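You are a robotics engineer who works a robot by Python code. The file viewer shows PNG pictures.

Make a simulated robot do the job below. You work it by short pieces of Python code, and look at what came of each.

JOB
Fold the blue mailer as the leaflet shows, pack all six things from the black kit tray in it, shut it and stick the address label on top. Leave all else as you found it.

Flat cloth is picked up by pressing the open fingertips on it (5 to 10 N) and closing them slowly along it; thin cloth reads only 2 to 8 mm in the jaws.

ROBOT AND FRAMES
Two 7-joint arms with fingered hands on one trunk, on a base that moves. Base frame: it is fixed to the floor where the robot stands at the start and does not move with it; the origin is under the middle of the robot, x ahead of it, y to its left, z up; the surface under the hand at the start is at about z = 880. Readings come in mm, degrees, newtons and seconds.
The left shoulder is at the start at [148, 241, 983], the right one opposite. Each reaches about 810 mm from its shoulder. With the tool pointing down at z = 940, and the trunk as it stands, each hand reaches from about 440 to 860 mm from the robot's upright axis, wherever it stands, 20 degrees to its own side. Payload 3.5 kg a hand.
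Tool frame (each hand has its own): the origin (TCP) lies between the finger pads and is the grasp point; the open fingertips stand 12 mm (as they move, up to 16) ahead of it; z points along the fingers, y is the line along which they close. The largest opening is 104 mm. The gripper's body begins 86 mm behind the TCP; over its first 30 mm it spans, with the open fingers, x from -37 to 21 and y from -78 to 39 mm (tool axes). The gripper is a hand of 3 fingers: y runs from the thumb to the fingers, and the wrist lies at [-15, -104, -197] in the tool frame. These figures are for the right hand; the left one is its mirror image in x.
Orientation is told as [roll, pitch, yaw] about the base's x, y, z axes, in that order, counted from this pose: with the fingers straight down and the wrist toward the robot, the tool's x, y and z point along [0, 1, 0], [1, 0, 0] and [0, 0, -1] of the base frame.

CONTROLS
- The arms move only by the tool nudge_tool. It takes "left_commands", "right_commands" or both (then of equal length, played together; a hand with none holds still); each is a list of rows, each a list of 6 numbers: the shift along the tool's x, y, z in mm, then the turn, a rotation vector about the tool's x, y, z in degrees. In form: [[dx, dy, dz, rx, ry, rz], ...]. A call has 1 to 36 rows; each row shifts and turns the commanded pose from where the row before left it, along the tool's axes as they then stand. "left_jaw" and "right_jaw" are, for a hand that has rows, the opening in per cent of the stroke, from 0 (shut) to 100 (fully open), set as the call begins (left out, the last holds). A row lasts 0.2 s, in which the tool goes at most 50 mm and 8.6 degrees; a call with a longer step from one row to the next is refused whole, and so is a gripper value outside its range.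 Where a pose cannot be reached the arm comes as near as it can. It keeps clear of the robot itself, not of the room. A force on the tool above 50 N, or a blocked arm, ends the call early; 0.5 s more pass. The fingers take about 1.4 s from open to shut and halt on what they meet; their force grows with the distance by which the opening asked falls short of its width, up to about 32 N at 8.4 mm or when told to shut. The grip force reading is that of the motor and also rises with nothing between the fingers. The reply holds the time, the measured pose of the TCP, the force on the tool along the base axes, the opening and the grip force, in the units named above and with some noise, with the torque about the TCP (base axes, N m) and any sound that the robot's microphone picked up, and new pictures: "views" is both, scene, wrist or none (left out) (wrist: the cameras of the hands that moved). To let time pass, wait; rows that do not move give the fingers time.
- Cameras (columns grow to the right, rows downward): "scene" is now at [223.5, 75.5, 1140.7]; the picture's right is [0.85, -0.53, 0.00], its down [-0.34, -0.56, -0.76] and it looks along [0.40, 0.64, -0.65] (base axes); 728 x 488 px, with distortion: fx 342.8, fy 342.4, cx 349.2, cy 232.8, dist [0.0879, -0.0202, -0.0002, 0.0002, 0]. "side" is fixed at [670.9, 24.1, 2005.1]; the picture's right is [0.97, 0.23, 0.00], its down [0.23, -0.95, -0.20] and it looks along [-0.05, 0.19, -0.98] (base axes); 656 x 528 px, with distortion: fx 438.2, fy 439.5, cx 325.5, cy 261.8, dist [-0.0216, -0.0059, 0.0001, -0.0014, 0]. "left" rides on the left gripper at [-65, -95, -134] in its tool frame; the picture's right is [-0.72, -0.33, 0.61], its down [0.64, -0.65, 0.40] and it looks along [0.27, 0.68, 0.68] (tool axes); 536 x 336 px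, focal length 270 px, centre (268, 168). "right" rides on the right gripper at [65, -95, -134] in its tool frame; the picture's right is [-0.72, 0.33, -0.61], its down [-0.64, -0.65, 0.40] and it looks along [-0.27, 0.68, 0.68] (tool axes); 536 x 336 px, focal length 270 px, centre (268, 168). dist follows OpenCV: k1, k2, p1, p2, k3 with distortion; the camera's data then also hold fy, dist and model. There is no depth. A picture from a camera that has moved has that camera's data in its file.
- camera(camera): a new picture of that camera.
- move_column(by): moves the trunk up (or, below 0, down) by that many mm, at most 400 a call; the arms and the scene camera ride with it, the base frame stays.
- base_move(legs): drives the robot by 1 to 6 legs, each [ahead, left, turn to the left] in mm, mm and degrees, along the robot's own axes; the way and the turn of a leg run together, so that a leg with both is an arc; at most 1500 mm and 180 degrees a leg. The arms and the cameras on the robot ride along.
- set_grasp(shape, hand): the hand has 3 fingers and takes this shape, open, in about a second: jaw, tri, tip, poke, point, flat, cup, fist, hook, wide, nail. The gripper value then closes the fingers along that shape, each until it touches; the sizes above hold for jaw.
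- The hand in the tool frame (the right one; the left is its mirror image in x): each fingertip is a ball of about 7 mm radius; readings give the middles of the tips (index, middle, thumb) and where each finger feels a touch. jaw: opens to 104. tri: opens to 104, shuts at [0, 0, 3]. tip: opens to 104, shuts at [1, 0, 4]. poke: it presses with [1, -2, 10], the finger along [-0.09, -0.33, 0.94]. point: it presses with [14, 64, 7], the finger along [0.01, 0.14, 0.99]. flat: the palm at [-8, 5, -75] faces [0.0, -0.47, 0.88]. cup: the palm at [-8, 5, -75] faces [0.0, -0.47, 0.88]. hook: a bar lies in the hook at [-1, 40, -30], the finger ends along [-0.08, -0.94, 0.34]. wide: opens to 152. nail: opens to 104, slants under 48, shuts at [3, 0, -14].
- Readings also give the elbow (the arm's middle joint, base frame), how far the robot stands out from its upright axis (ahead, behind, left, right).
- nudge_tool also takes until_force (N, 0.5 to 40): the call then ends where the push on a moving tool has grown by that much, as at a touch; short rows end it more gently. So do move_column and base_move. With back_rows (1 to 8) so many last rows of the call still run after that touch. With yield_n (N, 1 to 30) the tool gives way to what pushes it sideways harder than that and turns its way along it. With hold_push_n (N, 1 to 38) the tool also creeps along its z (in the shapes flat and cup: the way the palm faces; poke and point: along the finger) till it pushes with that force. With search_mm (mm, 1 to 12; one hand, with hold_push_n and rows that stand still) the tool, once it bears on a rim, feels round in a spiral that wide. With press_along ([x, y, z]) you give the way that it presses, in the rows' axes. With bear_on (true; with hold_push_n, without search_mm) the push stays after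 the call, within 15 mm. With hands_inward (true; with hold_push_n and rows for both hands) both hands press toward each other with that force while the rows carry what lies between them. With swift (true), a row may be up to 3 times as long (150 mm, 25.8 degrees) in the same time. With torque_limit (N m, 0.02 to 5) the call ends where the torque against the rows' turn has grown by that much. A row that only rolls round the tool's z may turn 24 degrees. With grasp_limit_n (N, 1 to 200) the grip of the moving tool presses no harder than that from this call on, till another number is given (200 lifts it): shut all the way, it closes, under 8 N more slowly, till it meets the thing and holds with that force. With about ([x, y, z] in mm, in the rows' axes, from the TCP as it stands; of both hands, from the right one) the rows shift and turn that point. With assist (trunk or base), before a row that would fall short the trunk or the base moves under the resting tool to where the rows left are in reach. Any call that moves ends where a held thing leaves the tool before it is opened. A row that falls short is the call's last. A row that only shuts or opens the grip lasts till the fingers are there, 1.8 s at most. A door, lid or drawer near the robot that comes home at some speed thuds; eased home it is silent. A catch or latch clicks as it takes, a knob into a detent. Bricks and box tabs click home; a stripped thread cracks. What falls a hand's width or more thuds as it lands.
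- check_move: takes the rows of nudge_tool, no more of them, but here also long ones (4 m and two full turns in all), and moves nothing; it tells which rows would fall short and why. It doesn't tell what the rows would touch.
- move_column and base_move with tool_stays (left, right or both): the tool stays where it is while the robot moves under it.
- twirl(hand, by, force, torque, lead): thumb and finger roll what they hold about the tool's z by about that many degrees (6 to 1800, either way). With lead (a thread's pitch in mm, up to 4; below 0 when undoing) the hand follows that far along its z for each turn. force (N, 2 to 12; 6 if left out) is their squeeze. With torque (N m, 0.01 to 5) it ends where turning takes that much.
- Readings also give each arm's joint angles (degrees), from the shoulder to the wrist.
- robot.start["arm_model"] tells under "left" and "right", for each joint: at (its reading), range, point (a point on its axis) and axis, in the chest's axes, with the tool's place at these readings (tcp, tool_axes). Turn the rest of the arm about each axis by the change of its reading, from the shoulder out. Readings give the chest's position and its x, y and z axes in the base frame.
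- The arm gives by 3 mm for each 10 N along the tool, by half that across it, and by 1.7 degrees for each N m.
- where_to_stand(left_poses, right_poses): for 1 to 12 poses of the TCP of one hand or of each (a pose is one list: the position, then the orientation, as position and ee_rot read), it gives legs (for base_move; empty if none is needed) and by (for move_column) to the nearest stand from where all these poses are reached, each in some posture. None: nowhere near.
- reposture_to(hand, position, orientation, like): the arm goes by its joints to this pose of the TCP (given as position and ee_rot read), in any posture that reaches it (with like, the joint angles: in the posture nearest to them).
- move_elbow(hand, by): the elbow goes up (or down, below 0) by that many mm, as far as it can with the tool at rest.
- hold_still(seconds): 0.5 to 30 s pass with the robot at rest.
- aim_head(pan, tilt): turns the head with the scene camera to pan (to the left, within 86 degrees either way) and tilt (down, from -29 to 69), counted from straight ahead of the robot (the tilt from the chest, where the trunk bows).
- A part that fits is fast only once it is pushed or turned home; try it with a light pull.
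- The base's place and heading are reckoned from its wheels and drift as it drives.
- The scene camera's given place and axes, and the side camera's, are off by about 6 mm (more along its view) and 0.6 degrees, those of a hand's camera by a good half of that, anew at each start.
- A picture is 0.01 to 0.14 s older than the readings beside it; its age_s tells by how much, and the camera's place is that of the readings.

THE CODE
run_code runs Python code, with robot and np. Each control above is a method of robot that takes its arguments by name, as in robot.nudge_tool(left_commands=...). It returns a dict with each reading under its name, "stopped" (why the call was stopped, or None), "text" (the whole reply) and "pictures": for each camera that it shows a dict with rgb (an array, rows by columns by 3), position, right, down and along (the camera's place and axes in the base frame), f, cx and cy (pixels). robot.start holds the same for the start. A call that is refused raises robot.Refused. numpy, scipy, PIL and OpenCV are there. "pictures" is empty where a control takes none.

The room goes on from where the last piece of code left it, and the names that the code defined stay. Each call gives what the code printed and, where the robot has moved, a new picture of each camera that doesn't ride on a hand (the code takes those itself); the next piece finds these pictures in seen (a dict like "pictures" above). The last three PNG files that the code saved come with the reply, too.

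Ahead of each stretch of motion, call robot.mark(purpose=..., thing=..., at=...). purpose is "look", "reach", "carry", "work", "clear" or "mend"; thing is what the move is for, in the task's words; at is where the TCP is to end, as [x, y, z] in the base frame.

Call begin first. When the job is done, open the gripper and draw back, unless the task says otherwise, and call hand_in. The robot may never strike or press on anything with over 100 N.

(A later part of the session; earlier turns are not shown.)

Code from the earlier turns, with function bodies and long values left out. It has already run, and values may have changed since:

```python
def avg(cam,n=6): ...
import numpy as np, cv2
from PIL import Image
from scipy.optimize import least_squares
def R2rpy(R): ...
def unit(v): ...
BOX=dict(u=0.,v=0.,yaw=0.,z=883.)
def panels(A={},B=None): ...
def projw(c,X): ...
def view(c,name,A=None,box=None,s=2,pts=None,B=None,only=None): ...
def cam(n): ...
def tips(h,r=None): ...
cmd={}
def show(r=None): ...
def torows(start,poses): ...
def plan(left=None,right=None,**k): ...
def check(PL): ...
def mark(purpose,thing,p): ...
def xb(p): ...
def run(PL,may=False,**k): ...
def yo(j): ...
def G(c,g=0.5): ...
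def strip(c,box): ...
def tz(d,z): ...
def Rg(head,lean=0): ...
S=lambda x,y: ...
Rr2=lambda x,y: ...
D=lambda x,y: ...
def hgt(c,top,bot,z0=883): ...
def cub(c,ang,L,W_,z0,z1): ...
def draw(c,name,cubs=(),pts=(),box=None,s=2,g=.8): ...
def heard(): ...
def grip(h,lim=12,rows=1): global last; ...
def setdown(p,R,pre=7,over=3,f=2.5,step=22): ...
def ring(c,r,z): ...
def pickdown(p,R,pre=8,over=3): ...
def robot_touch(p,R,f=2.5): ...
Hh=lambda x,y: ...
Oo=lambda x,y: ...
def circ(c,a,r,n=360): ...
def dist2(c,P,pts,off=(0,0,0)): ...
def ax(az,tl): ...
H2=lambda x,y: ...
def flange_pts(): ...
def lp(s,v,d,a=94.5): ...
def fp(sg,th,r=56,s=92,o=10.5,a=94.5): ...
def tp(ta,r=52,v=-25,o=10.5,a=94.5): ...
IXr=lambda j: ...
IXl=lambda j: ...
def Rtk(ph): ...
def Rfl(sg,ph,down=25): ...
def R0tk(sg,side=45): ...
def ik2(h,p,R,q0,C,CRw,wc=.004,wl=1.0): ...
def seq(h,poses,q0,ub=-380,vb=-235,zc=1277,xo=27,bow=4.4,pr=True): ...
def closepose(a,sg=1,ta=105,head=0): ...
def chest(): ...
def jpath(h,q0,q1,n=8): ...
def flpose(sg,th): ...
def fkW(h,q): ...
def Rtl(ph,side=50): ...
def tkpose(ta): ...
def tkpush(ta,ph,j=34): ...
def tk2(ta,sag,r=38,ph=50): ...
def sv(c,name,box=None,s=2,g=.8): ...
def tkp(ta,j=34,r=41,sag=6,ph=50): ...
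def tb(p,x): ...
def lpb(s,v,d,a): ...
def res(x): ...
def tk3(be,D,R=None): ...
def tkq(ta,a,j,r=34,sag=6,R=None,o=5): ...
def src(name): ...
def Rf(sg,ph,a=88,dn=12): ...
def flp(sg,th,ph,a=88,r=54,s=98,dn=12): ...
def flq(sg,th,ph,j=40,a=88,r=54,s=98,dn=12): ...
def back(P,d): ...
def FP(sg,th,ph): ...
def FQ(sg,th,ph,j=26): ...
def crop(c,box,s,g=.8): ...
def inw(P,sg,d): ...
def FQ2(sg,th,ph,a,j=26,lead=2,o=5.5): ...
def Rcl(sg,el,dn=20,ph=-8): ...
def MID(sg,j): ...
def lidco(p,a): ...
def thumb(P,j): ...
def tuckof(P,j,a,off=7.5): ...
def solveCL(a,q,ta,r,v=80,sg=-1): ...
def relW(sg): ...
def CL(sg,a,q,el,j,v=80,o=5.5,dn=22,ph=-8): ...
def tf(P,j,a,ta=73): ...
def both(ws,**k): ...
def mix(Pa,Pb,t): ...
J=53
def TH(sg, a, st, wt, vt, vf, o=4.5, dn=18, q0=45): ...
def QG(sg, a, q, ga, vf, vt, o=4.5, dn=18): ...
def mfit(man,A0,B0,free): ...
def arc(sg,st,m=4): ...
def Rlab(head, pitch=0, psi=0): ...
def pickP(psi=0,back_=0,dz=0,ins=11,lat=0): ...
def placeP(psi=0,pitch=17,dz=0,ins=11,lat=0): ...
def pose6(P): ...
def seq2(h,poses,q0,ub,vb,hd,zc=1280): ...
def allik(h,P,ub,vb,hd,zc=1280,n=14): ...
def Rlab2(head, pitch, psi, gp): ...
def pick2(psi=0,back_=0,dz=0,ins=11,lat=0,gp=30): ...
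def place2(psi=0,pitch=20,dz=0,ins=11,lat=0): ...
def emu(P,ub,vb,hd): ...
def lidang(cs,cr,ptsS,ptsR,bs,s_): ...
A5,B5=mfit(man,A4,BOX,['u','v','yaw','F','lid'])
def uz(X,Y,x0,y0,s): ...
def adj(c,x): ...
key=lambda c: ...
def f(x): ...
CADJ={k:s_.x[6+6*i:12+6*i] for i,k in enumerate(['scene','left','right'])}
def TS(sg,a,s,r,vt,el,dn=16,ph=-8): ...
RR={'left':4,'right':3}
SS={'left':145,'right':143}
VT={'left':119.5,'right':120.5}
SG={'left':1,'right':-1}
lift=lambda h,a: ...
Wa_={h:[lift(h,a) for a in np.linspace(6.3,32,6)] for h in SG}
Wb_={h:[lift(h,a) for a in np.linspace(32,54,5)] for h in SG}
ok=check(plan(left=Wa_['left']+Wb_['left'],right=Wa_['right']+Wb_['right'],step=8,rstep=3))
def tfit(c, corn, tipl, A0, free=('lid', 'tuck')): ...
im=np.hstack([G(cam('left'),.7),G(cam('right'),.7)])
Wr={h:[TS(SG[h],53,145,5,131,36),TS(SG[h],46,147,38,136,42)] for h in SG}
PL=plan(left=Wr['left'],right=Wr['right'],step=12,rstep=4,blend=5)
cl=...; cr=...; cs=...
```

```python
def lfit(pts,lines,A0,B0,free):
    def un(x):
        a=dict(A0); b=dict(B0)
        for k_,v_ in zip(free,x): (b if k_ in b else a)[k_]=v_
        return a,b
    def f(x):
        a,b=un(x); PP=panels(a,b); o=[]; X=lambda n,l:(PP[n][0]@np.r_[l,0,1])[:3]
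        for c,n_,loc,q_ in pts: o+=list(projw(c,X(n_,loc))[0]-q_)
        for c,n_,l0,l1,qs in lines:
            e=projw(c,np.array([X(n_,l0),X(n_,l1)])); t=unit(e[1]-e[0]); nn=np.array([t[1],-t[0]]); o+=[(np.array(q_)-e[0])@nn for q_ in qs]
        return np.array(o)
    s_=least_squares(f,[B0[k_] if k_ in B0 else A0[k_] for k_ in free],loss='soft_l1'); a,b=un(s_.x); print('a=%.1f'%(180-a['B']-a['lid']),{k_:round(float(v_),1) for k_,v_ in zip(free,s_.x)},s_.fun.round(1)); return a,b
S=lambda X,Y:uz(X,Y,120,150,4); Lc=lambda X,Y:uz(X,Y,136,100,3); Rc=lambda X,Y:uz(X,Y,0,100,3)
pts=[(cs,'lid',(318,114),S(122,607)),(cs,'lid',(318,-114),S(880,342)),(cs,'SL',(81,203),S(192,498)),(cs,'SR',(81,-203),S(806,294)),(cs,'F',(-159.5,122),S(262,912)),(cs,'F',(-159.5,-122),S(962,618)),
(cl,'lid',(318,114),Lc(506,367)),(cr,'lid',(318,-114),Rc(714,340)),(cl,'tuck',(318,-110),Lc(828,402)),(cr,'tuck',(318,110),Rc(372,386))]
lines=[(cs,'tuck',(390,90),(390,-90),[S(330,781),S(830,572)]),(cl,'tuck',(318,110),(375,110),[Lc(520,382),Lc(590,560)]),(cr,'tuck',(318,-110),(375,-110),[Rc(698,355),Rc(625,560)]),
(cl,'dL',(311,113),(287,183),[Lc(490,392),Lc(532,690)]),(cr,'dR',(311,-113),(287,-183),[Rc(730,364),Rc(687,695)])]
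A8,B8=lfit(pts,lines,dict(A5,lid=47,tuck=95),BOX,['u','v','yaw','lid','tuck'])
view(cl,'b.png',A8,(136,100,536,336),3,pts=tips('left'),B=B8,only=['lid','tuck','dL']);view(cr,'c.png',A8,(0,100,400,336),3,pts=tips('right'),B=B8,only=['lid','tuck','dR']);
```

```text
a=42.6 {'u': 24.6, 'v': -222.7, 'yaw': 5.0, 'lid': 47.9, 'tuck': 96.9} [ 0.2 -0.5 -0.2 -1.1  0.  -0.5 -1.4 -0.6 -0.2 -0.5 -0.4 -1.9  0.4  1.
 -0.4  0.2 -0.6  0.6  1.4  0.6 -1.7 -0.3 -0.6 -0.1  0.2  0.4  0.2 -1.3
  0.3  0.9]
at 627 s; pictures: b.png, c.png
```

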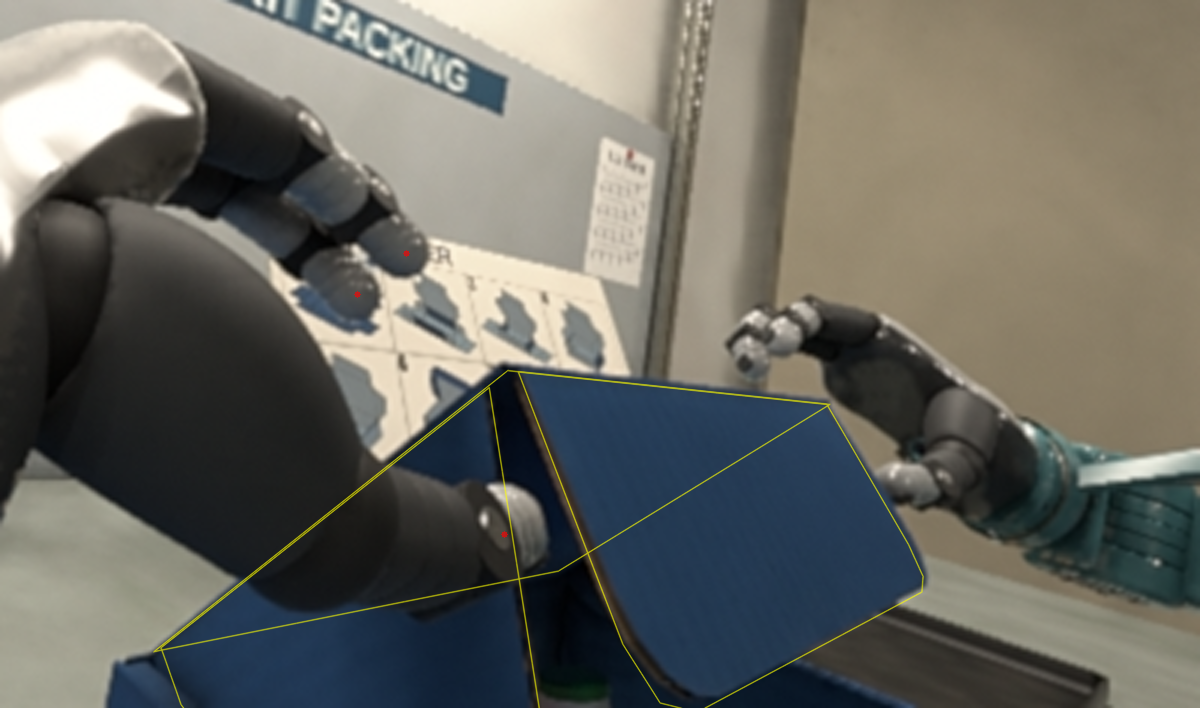

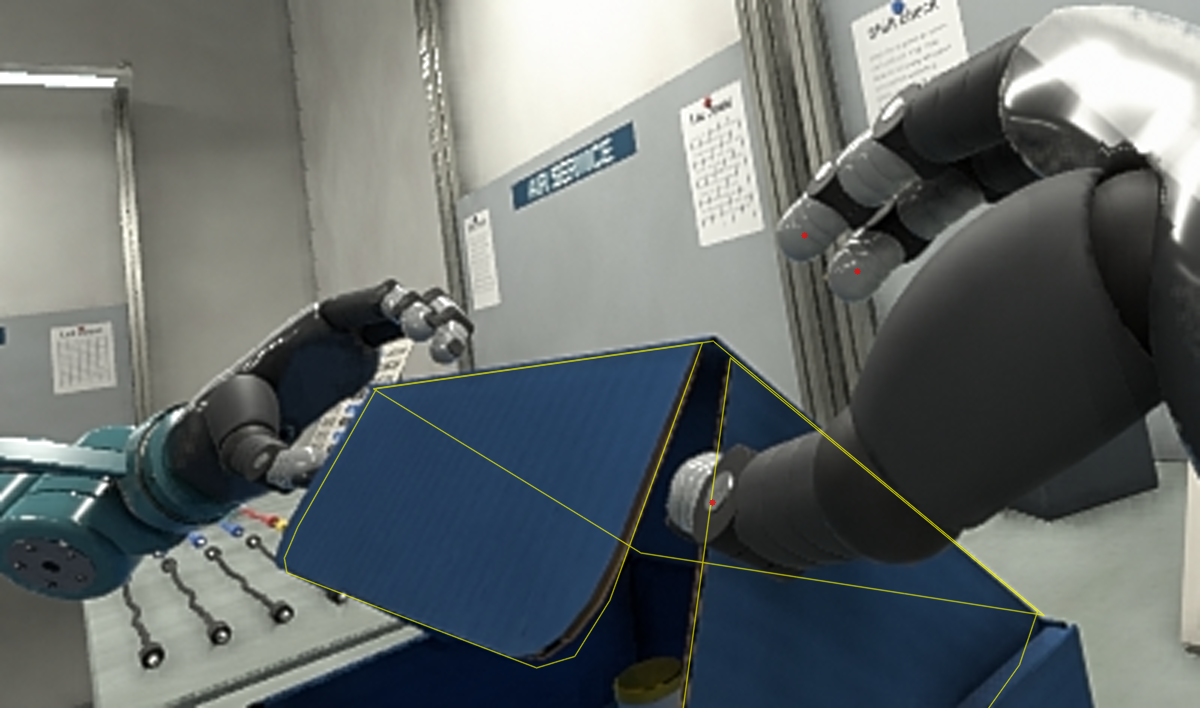

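```python
BOX.update(u=24.6,v=-222.7,yaw=5.0)
st=[(42.6,22,86,127,132,11,5),(42.6,22,85,99,105,11,5),(42.6,23,76,90,96,8.5,5),(42.3,24,58,88,94,7,6),(42,24,40,88,94,7,8)]
for w in st:
    P=QG(1,*w); print(w,'thumb',lidco(thumb(P,J),w[0]).round(0),'tuck',tuckof(P,J,w[0],-9.5),'index',lidco(P[0]+P[1]@[-6,yo(J),4],w[0]).round(0),'rpy',R2rpy(P[1]).round(0))
print([lidco(tips(h)[2],42.6).round(0) for h in SG])
PL=plan(left=arc(1,st),right=arc(-1,st),step=12,rstep=4); check(PL)
P=QG(-1,*st[0]); print(robot.check_move(right_commands=torows(cmd['right'],[P]))['text'])
print({k:v['range'] for k,v in enumerate(robot.start['arm_model']['right']['joints'])} if 'joints' in robot.start['arm_model']['right'] else robot.start['arm_model']['right'].keys())
```

```text
(42.6, 22, 86, 127, 132, 11, 5) thumb [-17. 132.  60.] tuck (np.float64(97.2), np.float64(61.2), 132) index [ -5. 127. -10.] rpy [-85. -52.   0.]
(42.6, 22, 85, 99, 105, 11, 5) thumb [-16. 105.  59.] tuck (np.float64(96.1), np.float64(60.7), 105) index [ -5.  99. -10.] rpy [-85. -51.  -1.]
(42.6, 23, 76, 90, 96, 8.5, 5) thumb [-6. 96. 60.] tuck (np.float64(86.6), np.float64(59.6), 96) index [ -6.  90. -10.] rpy [-85. -42.  -0.]
(42.3, 24, 58, 88, 94, 7, 6) thumb [13. 94. 53.] tuck (np.float64(65.7), np.float64(53.7), 94) index [ -8.  87. -14.] rpy [-84. -25.   0.]
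(42, 24, 40, 88, 94, 7, 8) thumb [30. 94. 38.] tuck (np.float64(40.7), np.float64(47.8), 94) index [-11.  86. -18.] rpy [-82.  -7.   0.]
[array([ -5., 134.,  34.]), array([  -2., -135.,   37.])]
check(20 rows): every row is in reach
every row is in reach
right fingertips at the last pose, as now bent (base frame): [[483.0, 16.0, 1071.0], [495.0, 22.0, 1061.0], [453.0, -7.0, 1013.0]]
dict_keys(['at', 'range', 'point', 'axis', 'slides', 'tcp', 'tool_axes'])
at 627 s; pictures: scene, side
```

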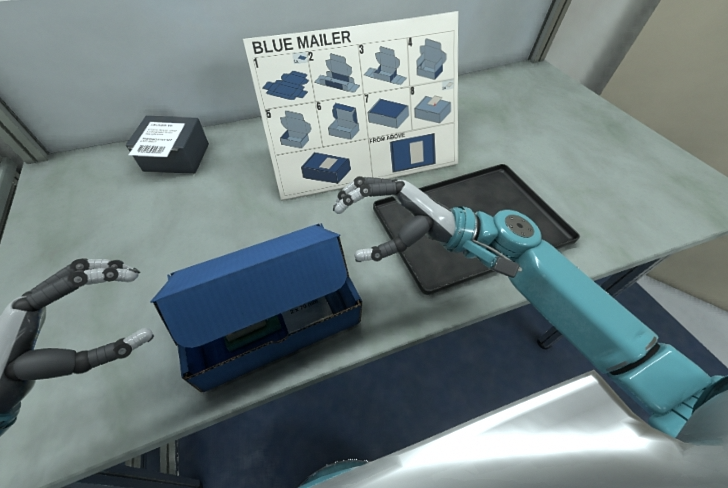

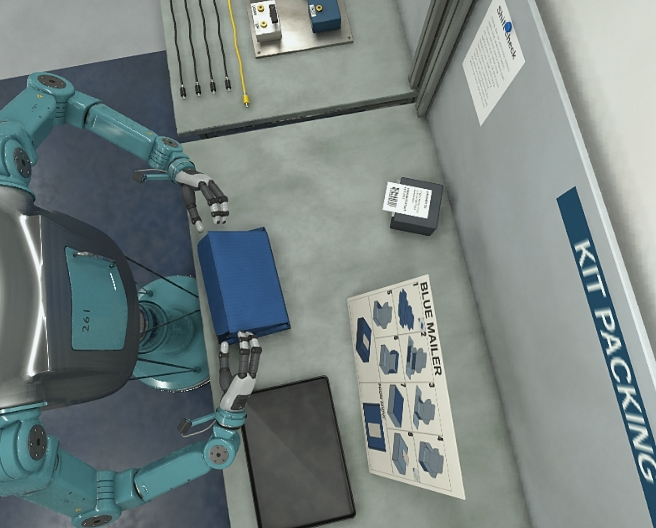

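```python
st=[(42.6,25,84.5,125,131,11,5),(42.6,25,83.5,97,103,11,5)]
for w in st:
    P=QG(1,*w); print(w,'thumb',lidco(thumb(P,J),w[0]).round(0),'tuck',tuckof(P,J,w[0],-9.5))
PL=plan(left=arc(1,st,2),right=arc(-1,st,2),step=11,rstep=4,blend=3)
if check(PL):
    mark('mend','tuck of the mailer',QG(1,*st[-1])[0])
    run(PL,may=True)
    print([lidco(tips(h)[2],42.6).round(0) for h in SG])
    sv(cam('scene'),'a.png',(120,150,420,410),4,.6); sv(cam('left'),'b.png',(136,100,536,336),3,.6); sv(cam('right'),'c.png',(0,100,400,336),3,.6)
```

```text
(42.6, 25, 84.5, 125, 131, 11, 5) thumb [-18. 131.  59.] tuck (np.float64(98.3), np.float64(61.3), 131)
(42.6, 25, 83.5, 97, 103, 11, 5) thumb [-17. 103.  59.] tuck (np.float64(97.2), np.float64(60.8), 103)
check(7 rows): every row is in reach
t 629.3 stopped: None
  l [ -23.7 -124.4 1040.2] rpy [-84.6 -50.   -1.1] F [ 0.1  0.3 -0.6] w 55.0 g 0.1 q [4, 45, -36, 102, 2, 48, 82] tips [[-7, -129, 1070], [6, -128, 1059], [-47, -127, 1012]]
  r [  -4.6 -327.8 1038.6] rpy [ 84.9 -49.5  11.1] F [-0.3  0.  -0.8] w 54.8 g 0.0 q [3, 21, -10, 93, 138, -64, -59] tips [[12, -319, 1068], [26, -319, 1058], [-28, -329, 1011]]
  > left joints allow a turn about the tool's z of: [300.0, -240.0]
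  > right joints allow a turn about the tool's z of: [70.0, -120.0]
[array([-17., 101.,  60.]), array([ -19., -101.,   60.])]
at 629 s; pictures: scene, side, a.png, b.png, c.png
```

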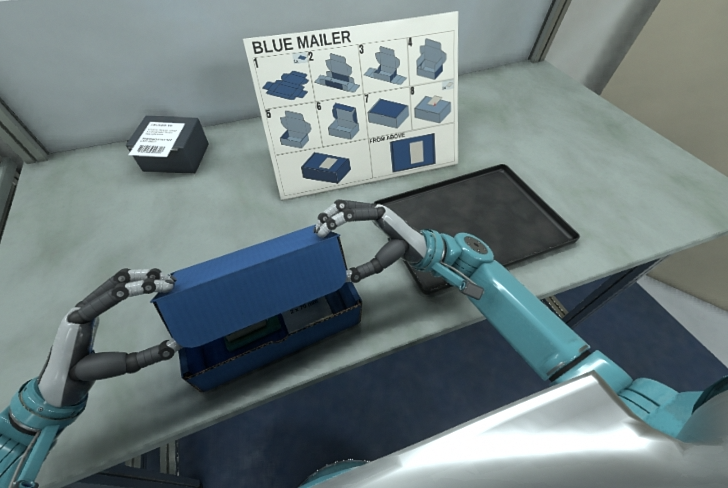

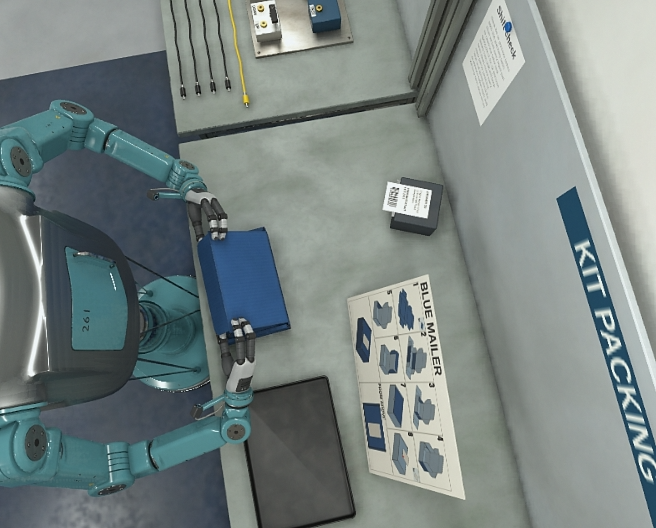

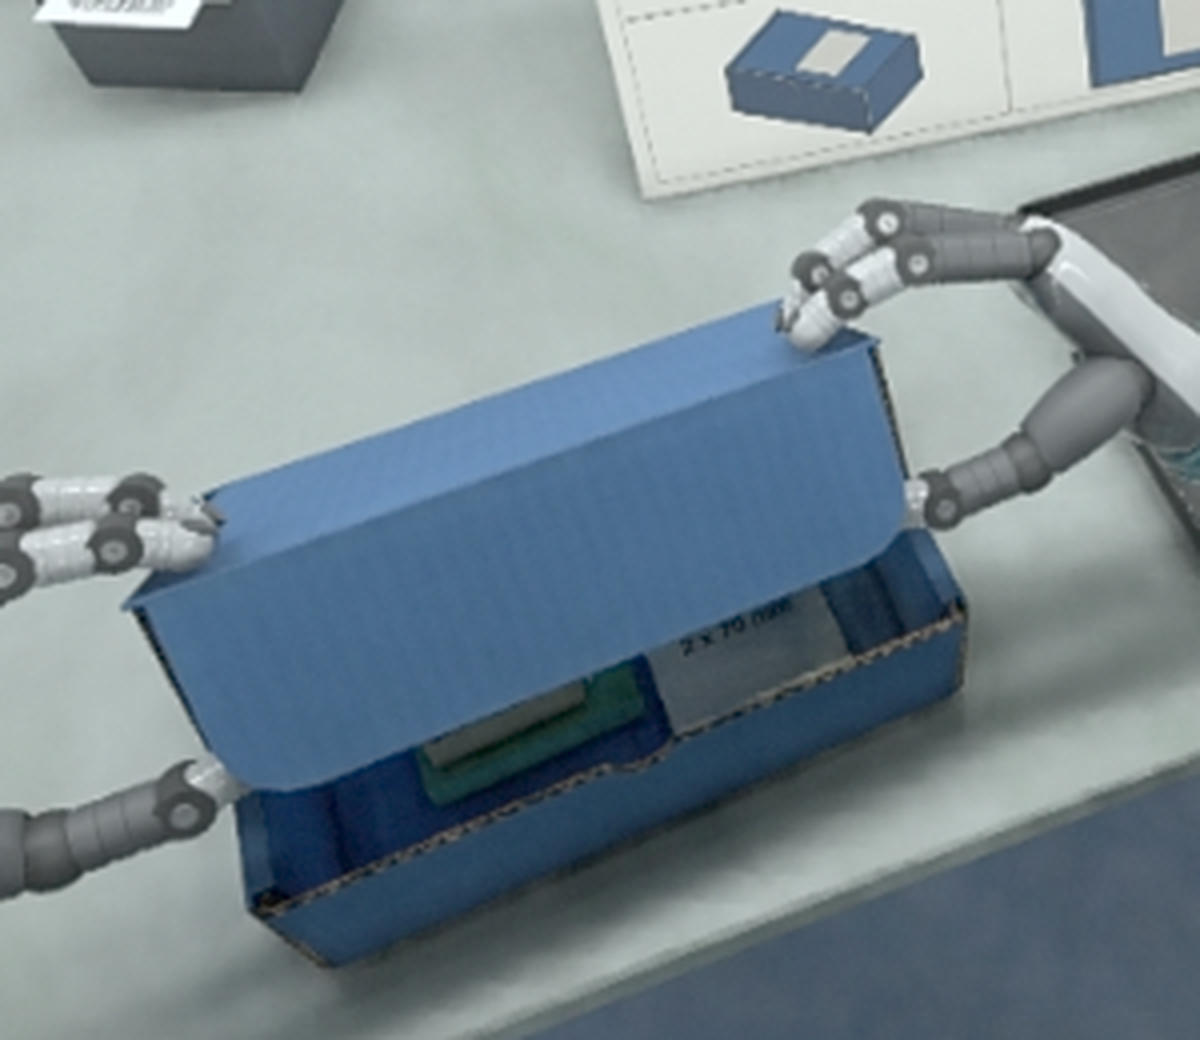

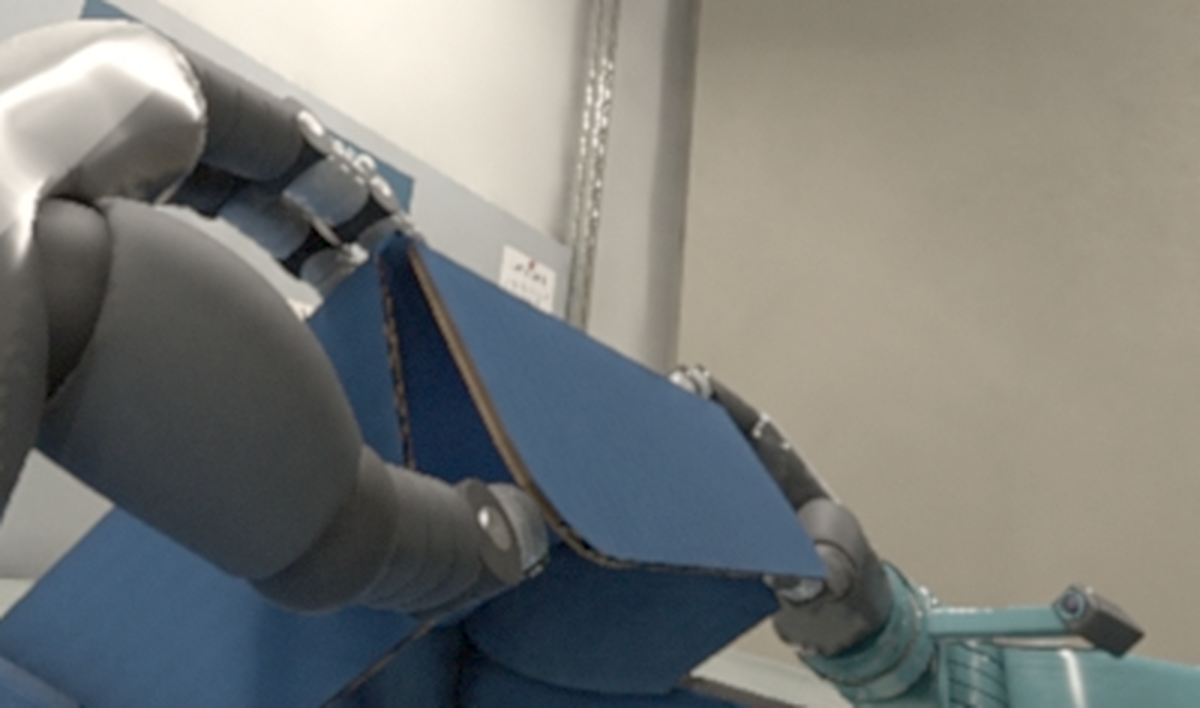

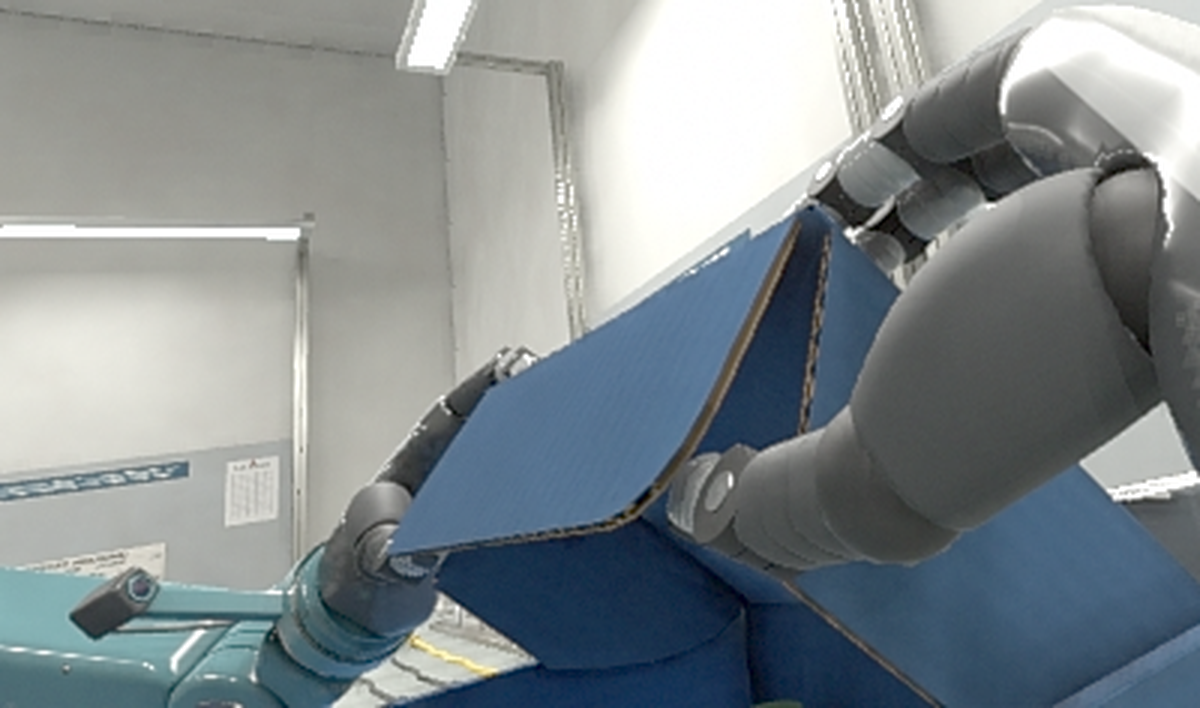

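```python
st=[(42.6,25,83.5,97,103,11,5),(42.6,25,75,89,95,8.5,5),(42.3,25,58,88,94,7,6),(42,25,40,88,94,7,8)]
PL=plan(left=arc(1,st)[1:],right=arc(-1,st)[1:],step=10,rstep=4)
if check(PL):
    mark('mend','tuck of the mailer',QG(1,*st[-1])[0])
    for h in PL: PL[h]=PL[h]+[PL[h][-1]]*4
    run(PL,may=True)
    print([lidco(tips(h)[2],42).round(0) for h in SG],[lidco(tips(h)[1],42).round(0) for h in SG])
    cs=adj(cam('scene'),CADJ['scene']); cl=adj(cam('left'),CADJ['left']); cr=adj(cam('right'),CADJ['right'])
    sv(cs,'a.png',(100,150,420,410),4,.6); sv(cl,'b.png',(136,100,536,336),3,.6); sv(cr,'c.png',(0,100,400,336),3,.6)
```

```text
check(13 rows): every row is in reach
t 633.1 stopped: None
  l [ -31.3 -135.2 1062.1] rpy [-81.7  -7.    0.2] F [2.  0.7 0.8] w 55.0 g 0.0 q [0, 60, -35, 129, 21, 5, 101] tips [[2, -140, 1072], [4, -137, 1055], [-66, -138, 1057]]
  r [ -13.8 -319.3 1061.8] rpy [81.8 -6.8 10.1] F [-0.3  0.3 -1. ] w 55.6 g 0.0 q [4, 51, -28, 121, 126, -21, -3] tips [[17, -308, 1071], [21, -311, 1055], [-49, -322, 1057]]
  > left_mean force: [1.11, 1.19, 0.69]
  > left_touch: [-, [14.1, 29.4, 5.5], [-7.8, -39.6, -14.3]]
  > right_mean force: [0.19, -0.24, -0.53]
  > right_touch: [-, [-15.5, 29.9, 4.3], [8.4, -40.5, -15.9]]
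  > left joints allow a turn about the tool's z of: [360.0, -190.0]
  > right joints allow a turn about the tool's z of: [10.0, -180.0]
[array([28., 92., 38.]), array([ 28., -93.,  38.])] [array([-25.,  87.,  -7.]), array([-27., -88.,  -7.])]
at 633 s; pictures: scene, side, a.png, b.png, c.png
```

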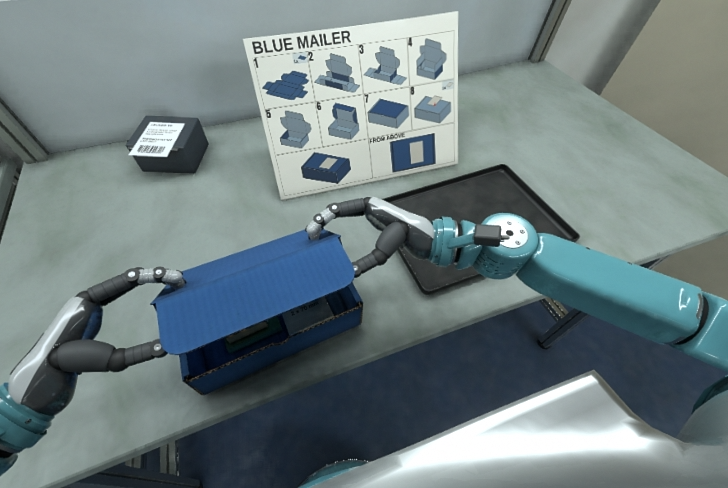

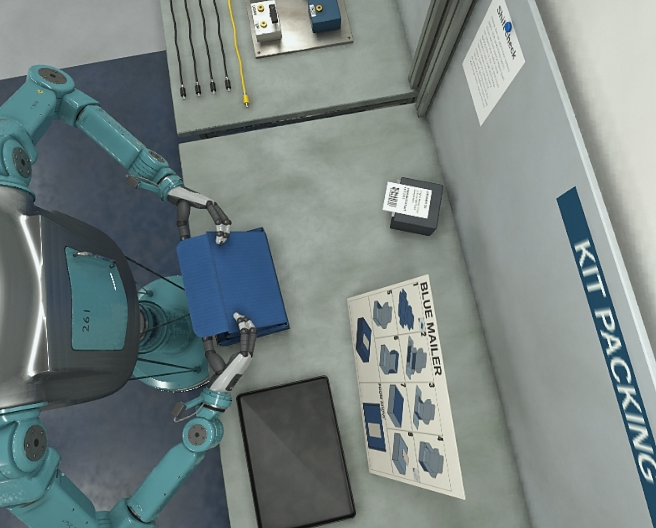

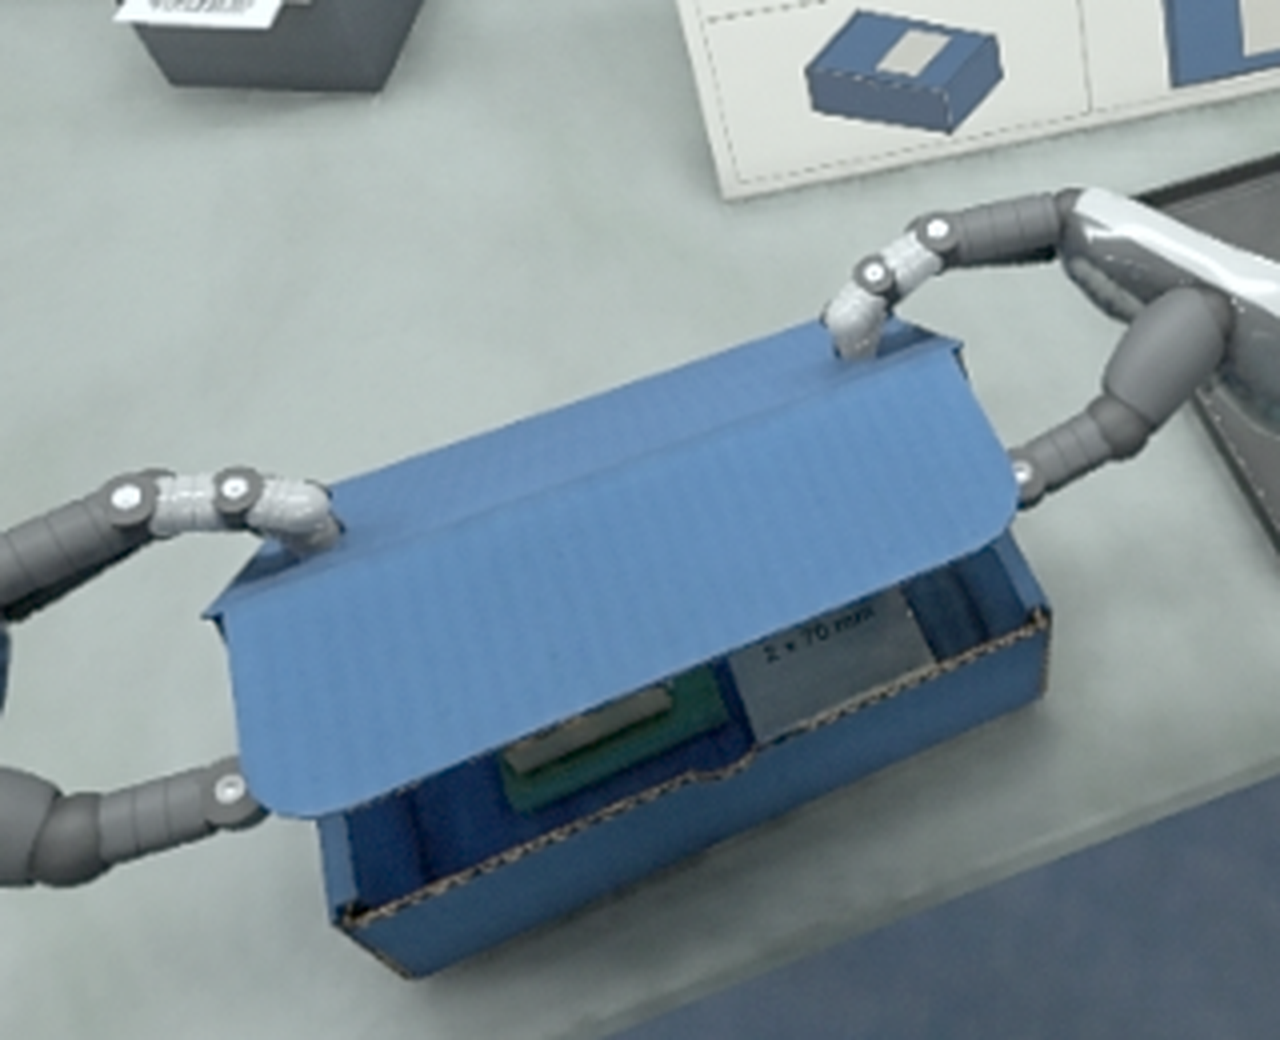

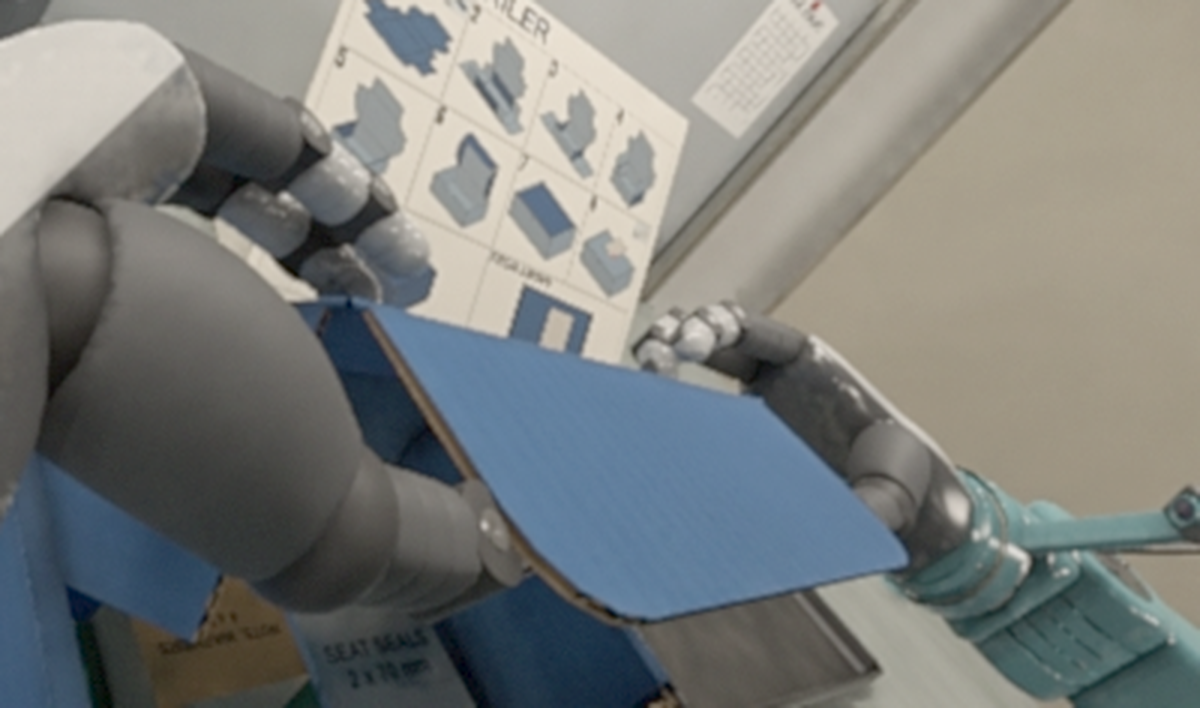

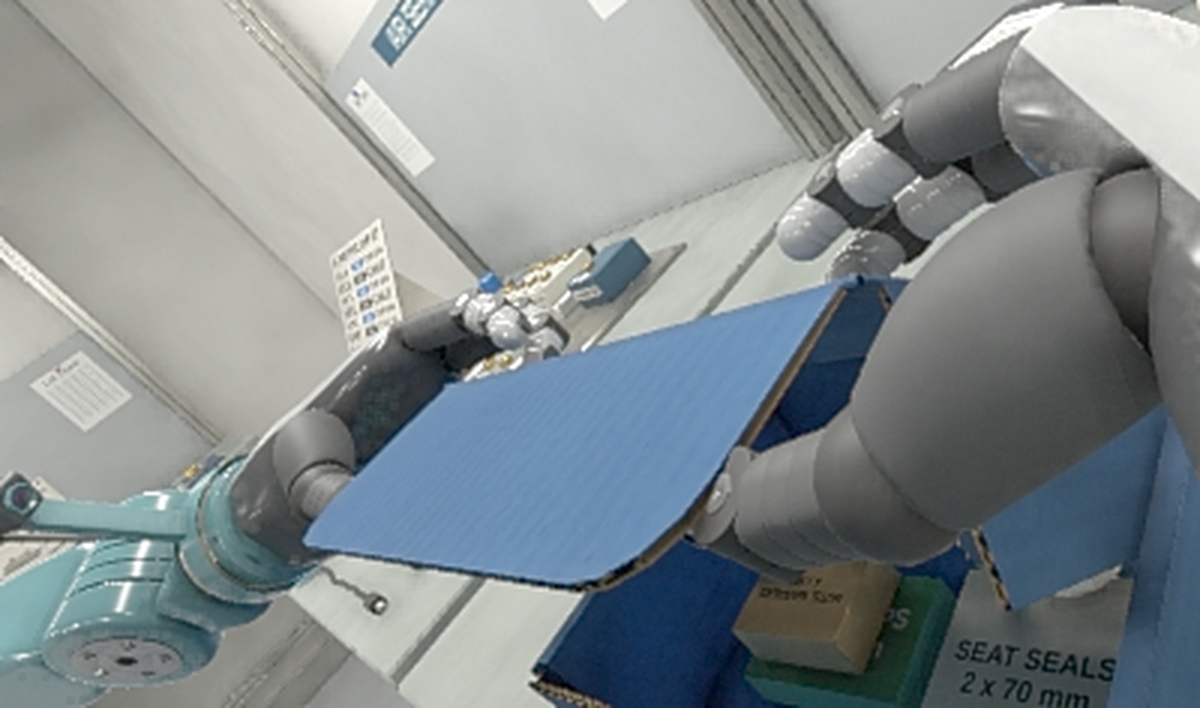

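```python
st=[(42,25,40,88,94,7,8),(42,25,39,98,112,7.5,10),(42,26,36,103,128,8,14)]
PL=plan(left=arc(1,st)[1:],right=arc(-1,st)[1:],step=8,rstep=4)
if check(PL):
    for h in PL: PL[h]=[cmd[h]]*3+PL[h]
    r=run(PL,may=True)
    print([lidco(tips(h)[2],42).round(0) for h in SG],[lidco(tips(h)[1],42).round(0) for h in SG])
    cs=adj(cam('scene'),CADJ['scene']); cl=adj(cam('left'),CADJ['left']); cr=adj(cam('right'),CADJ['right'])
    sv(cs,'a.png',(100,150,420,410),4,.6); sv(cl,'b.png',(136,100,536,336),3,.6); sv(cr,'c.png',(0,100,400,336),3,.6)
```

```text
check(6 rows): every row is in reach
t 635.8 stopped: None
  l [ -30.6 -109.9 1065.6] rpy [-76.   -3.4 -16.7] F [-0.4  0.4 -0.3] w 55.0 g 0.1 q [47, 73, -77, 120, 2, 21, 133] tips [[0, -125, 1073], [2, -121, 1057], [-66, -103, 1063]]
  r [  -8.4 -344.3 1064.2] rpy [75.9 -2.8 26.7] F [ 0.3 -0.3  0.1] w 54.7 g 0.1 q [20, 53, -32, 110, 128, -44, 1] tips [[19, -324, 1070], [22, -328, 1054], [-41, -357, 1062]]
  > left joints allow a turn about the tool's z of: [360.0, -20.0]
  > right joints allow a turn about the tool's z of: [190.0, -110.0]
[array([ 30., 127.,  32.]), array([  27., -128.,   31.])] [array([-24., 103.,  -7.]), array([ -27., -104.,   -7.])]
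at 636 s; pictures: scene, side, a.png, b.png, c.png
```

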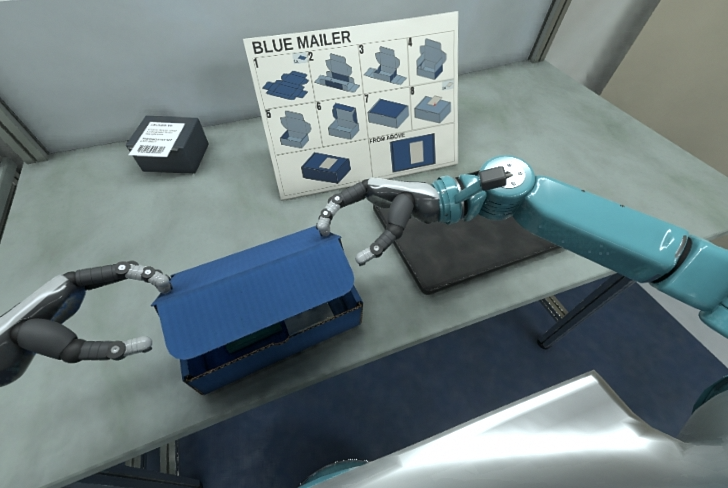

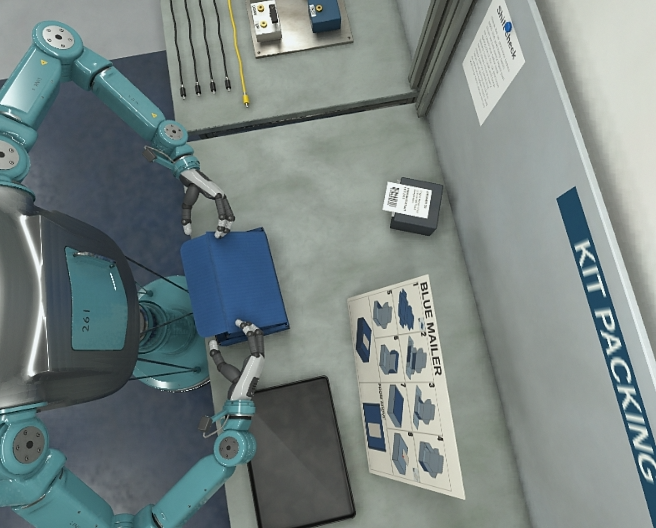

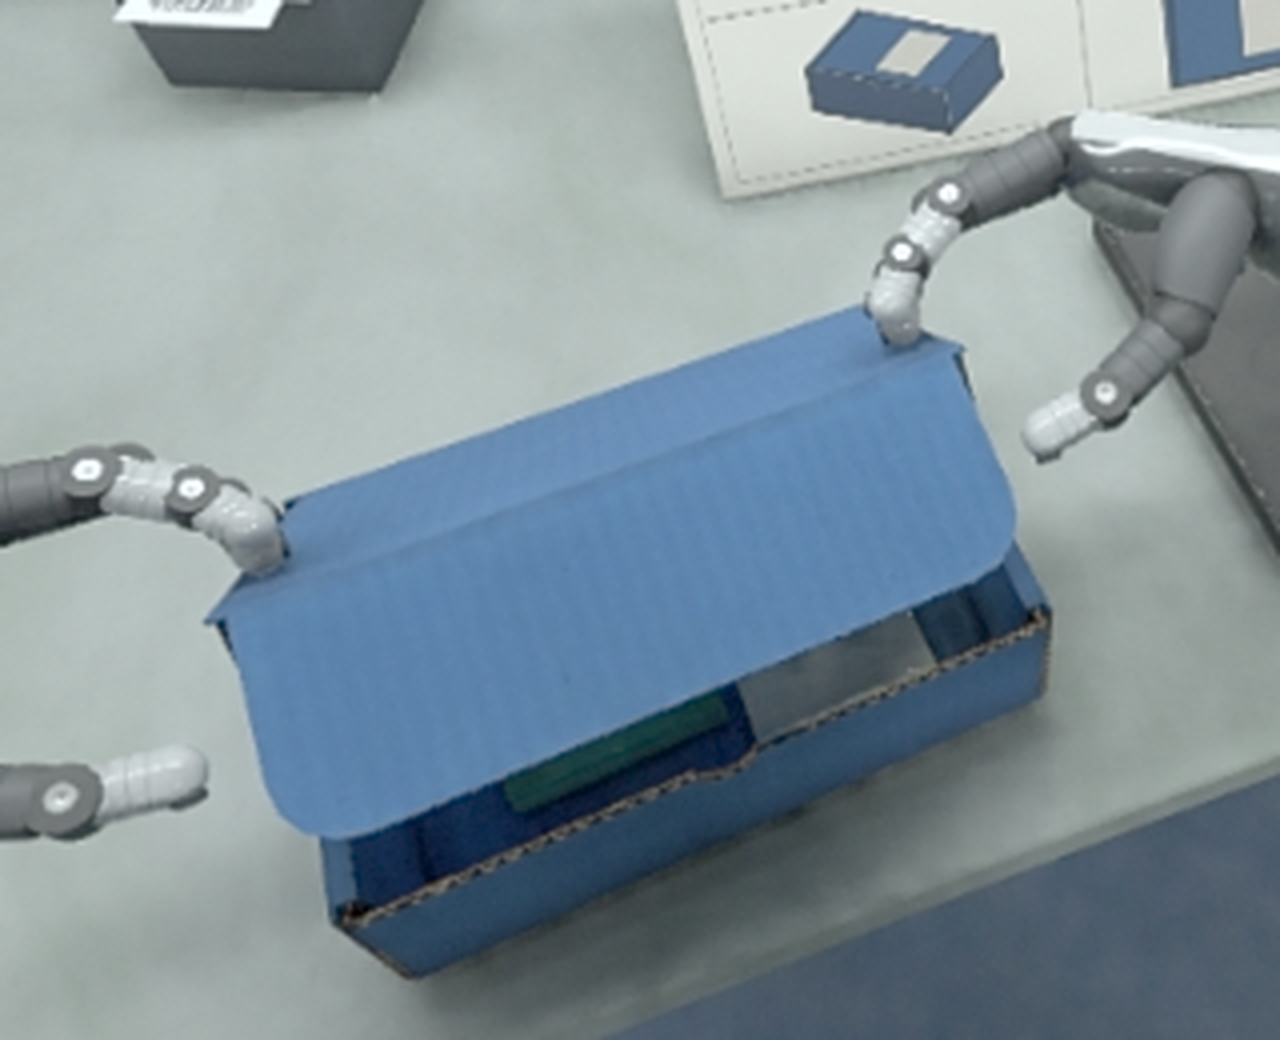

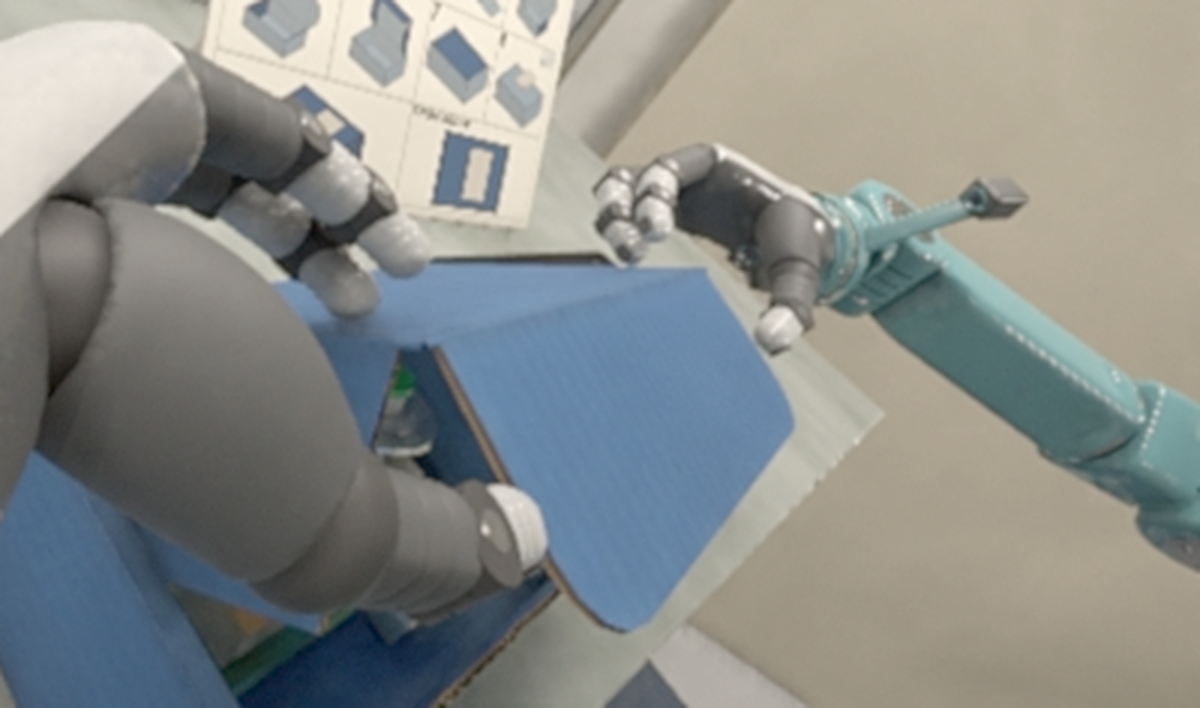

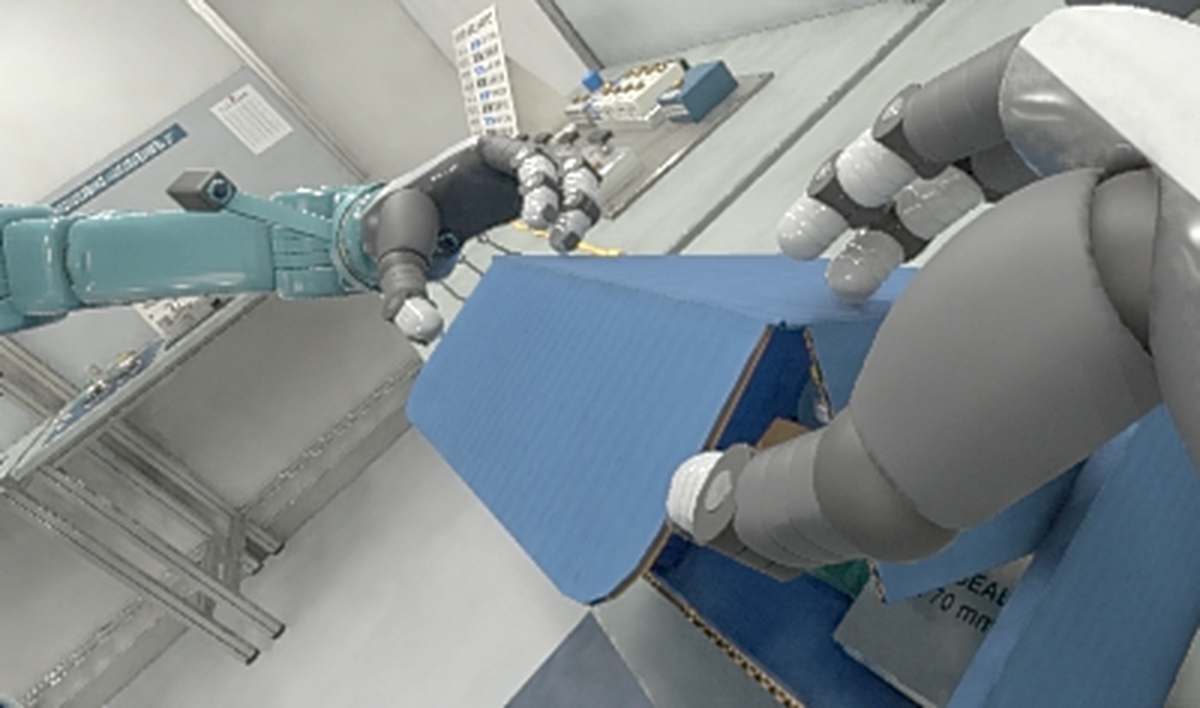

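```python
S=lambda X,Y:uz(X,Y,100,150,4)
pts=[(cs,'lid',(318,114),S(204,622)),(cs,'lid',(318,-114),S(964,347)),(cs,'F',(-159.5,122),S(348,920)),(cs,'F',(-159.5,-122),S(1044,621)),(cs,'F',(-81,122),S(413,976)),(cs,'F',(-81,-122),S(1043,694)),
(cl,'tuck',(318,110),Lc(437,347)),(cr,'tuck',(318,-110),Rc(771,326)),(cl,'tuck',(318,-110),Lc(705,269)),(cr,'tuck',(318,110),Rc(494,257))]
lines=[(cs,'tuck',(390,90),(390,-90),[S(400,824),S(950,589)]),(cl,'tuck',(318,110),(375,110),[Lc(500,472)]),(cr,'tuck',(318,-110),(375,-110),[Rc(708,447)]),
(cl,'tuck',(390,90),(390,-90),[Lc(660,610),Lc(780,448)]),(cr,'tuck',(390,90),(390,-90),[Rc(560,590),Rc(420,434)]),
(cl,'F',(-159.5,122),(-159.5,-122),[Lc(447,700),Lc(550,600)]),(cr,'F',(-159.5,122),(-159.5,-122),[Rc(652,580),Rc(780,700)])]
A8,B8=lfit(pts,lines,dict(A5,lid=49,tuck=60),BOX,['u','v','yaw','lid','tuck','F'])
A9,B9=lfit(pts,lines,A8,B8,['u','v','yaw','lid','tuck','F','B','z'])
def tipclear(a,ta,A=A8):
    t=np.radians(ta); p=xb(lp(158.5+72*np.cos(t),0,72*np.sin(t),a)); f=np.radians(90-A['F']); return round(p[0]-1.5-(-79.5-p[2]*np.tan(f)),1),round(p[2]-78.5,1)
for a in (32,29,27,26,25,22,18): print(a,[(ta,)+tipclear(a,ta) for ta in (98,101,104,107)])
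```

```text
a=42.2 {'u': 21.0, 'v': -223.2, 'yaw': 5.4, 'lid': 48.3, 'tuck': 59.4, 'F': 84.7} [ 0.9 -0.2  0.2  0.1 -0.4  2.   0.9 -0.1  2.3 -1.2 -2.2 -0.3  0.3  0.2
 -1.3 -1.6 -0.1  0.9  0.4  0.8  0.   0.8 -0.   0.8 -0.3  0.2  0.2 -0.8
  0.1  0.3 -0.1 -1.9]
a=40.9 {'u': 18.6, 'v': -223.7, 'yaw': 5.3, 'lid': 53.2, 'tuck': 57.7, 'F': 86.4, 'B': 85.9, 'z': 885.0} [ 1.2 -0.3  0.3  0.1 -1.   1.4  1.2 -0.9  2.2 -0.1 -1.4  0.3 -0.   0.2
 -0.7 -1.4 -0.3  1.   0.7  0.8 -0.2  0.7 -0.1  0.5 -0.3  0.3  0.2 -0.8
  0.3  0.5 -0.  -1.8]
32 [(98, np.float64(5.0), np.float64(18.1)), (101, np.float64(8.4), np.float64(16.7)), (104, np.float64(11.8), np.float64(15.4)), (107, np.float64(15.3), np.float64(14.3))]
29 [(98, np.float64(3.5), np.float64(9.5)), (101, np.float64(6.9), np.float64(8.3)), (104, np.float64(10.4), np.float64(7.2)), (107, np.float64(14.0), np.float64(6.3))]
27 [(98, np.float64(2.7), np.float64(3.8)), (101, np.float64(6.2), np.float64(2.6)), (104, np.float64(9.8), np.float64(1.7)), (107, np.float64(13.4), np.float64(1.0))]
26 [(98, np.float64(2.4), np.float64(0.9)), (101, np.float64(5.9), np.float64(-0.2)), (104, np.float64(9.5), np.float64(-1.0)), (107, np.float64(13.1), np.float64(-1.7))]
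25 [(98, np.float64(2.1), np.float64(-2.0)), (101, np.float64(5.7), np.float64(-3.0)), (104, np.float64(9.3), np.float64(-3.8)), (107, np.float64(12.9), np.float64(-4.4))]
22 [(98, np.float64(1.7), np.float64(-10.6)), (101, np.float64(5.3), np.float64(-11.4)), (104, np.float64(8.9), np.float64(-12.0)), (107, np.float64(12.6), np.float64(-12.5))]
18 [(98, np.float64(1.7), np.float64(-22.0)), (101, np.float64(5.4), np.float64(-22.6)), (104, np.float64(9.1), np.float64(-22.9)), (107, np.float64(12.9), np.float64(-23.1))]
at 636 s; pictures: none, as the robot has not moved
```

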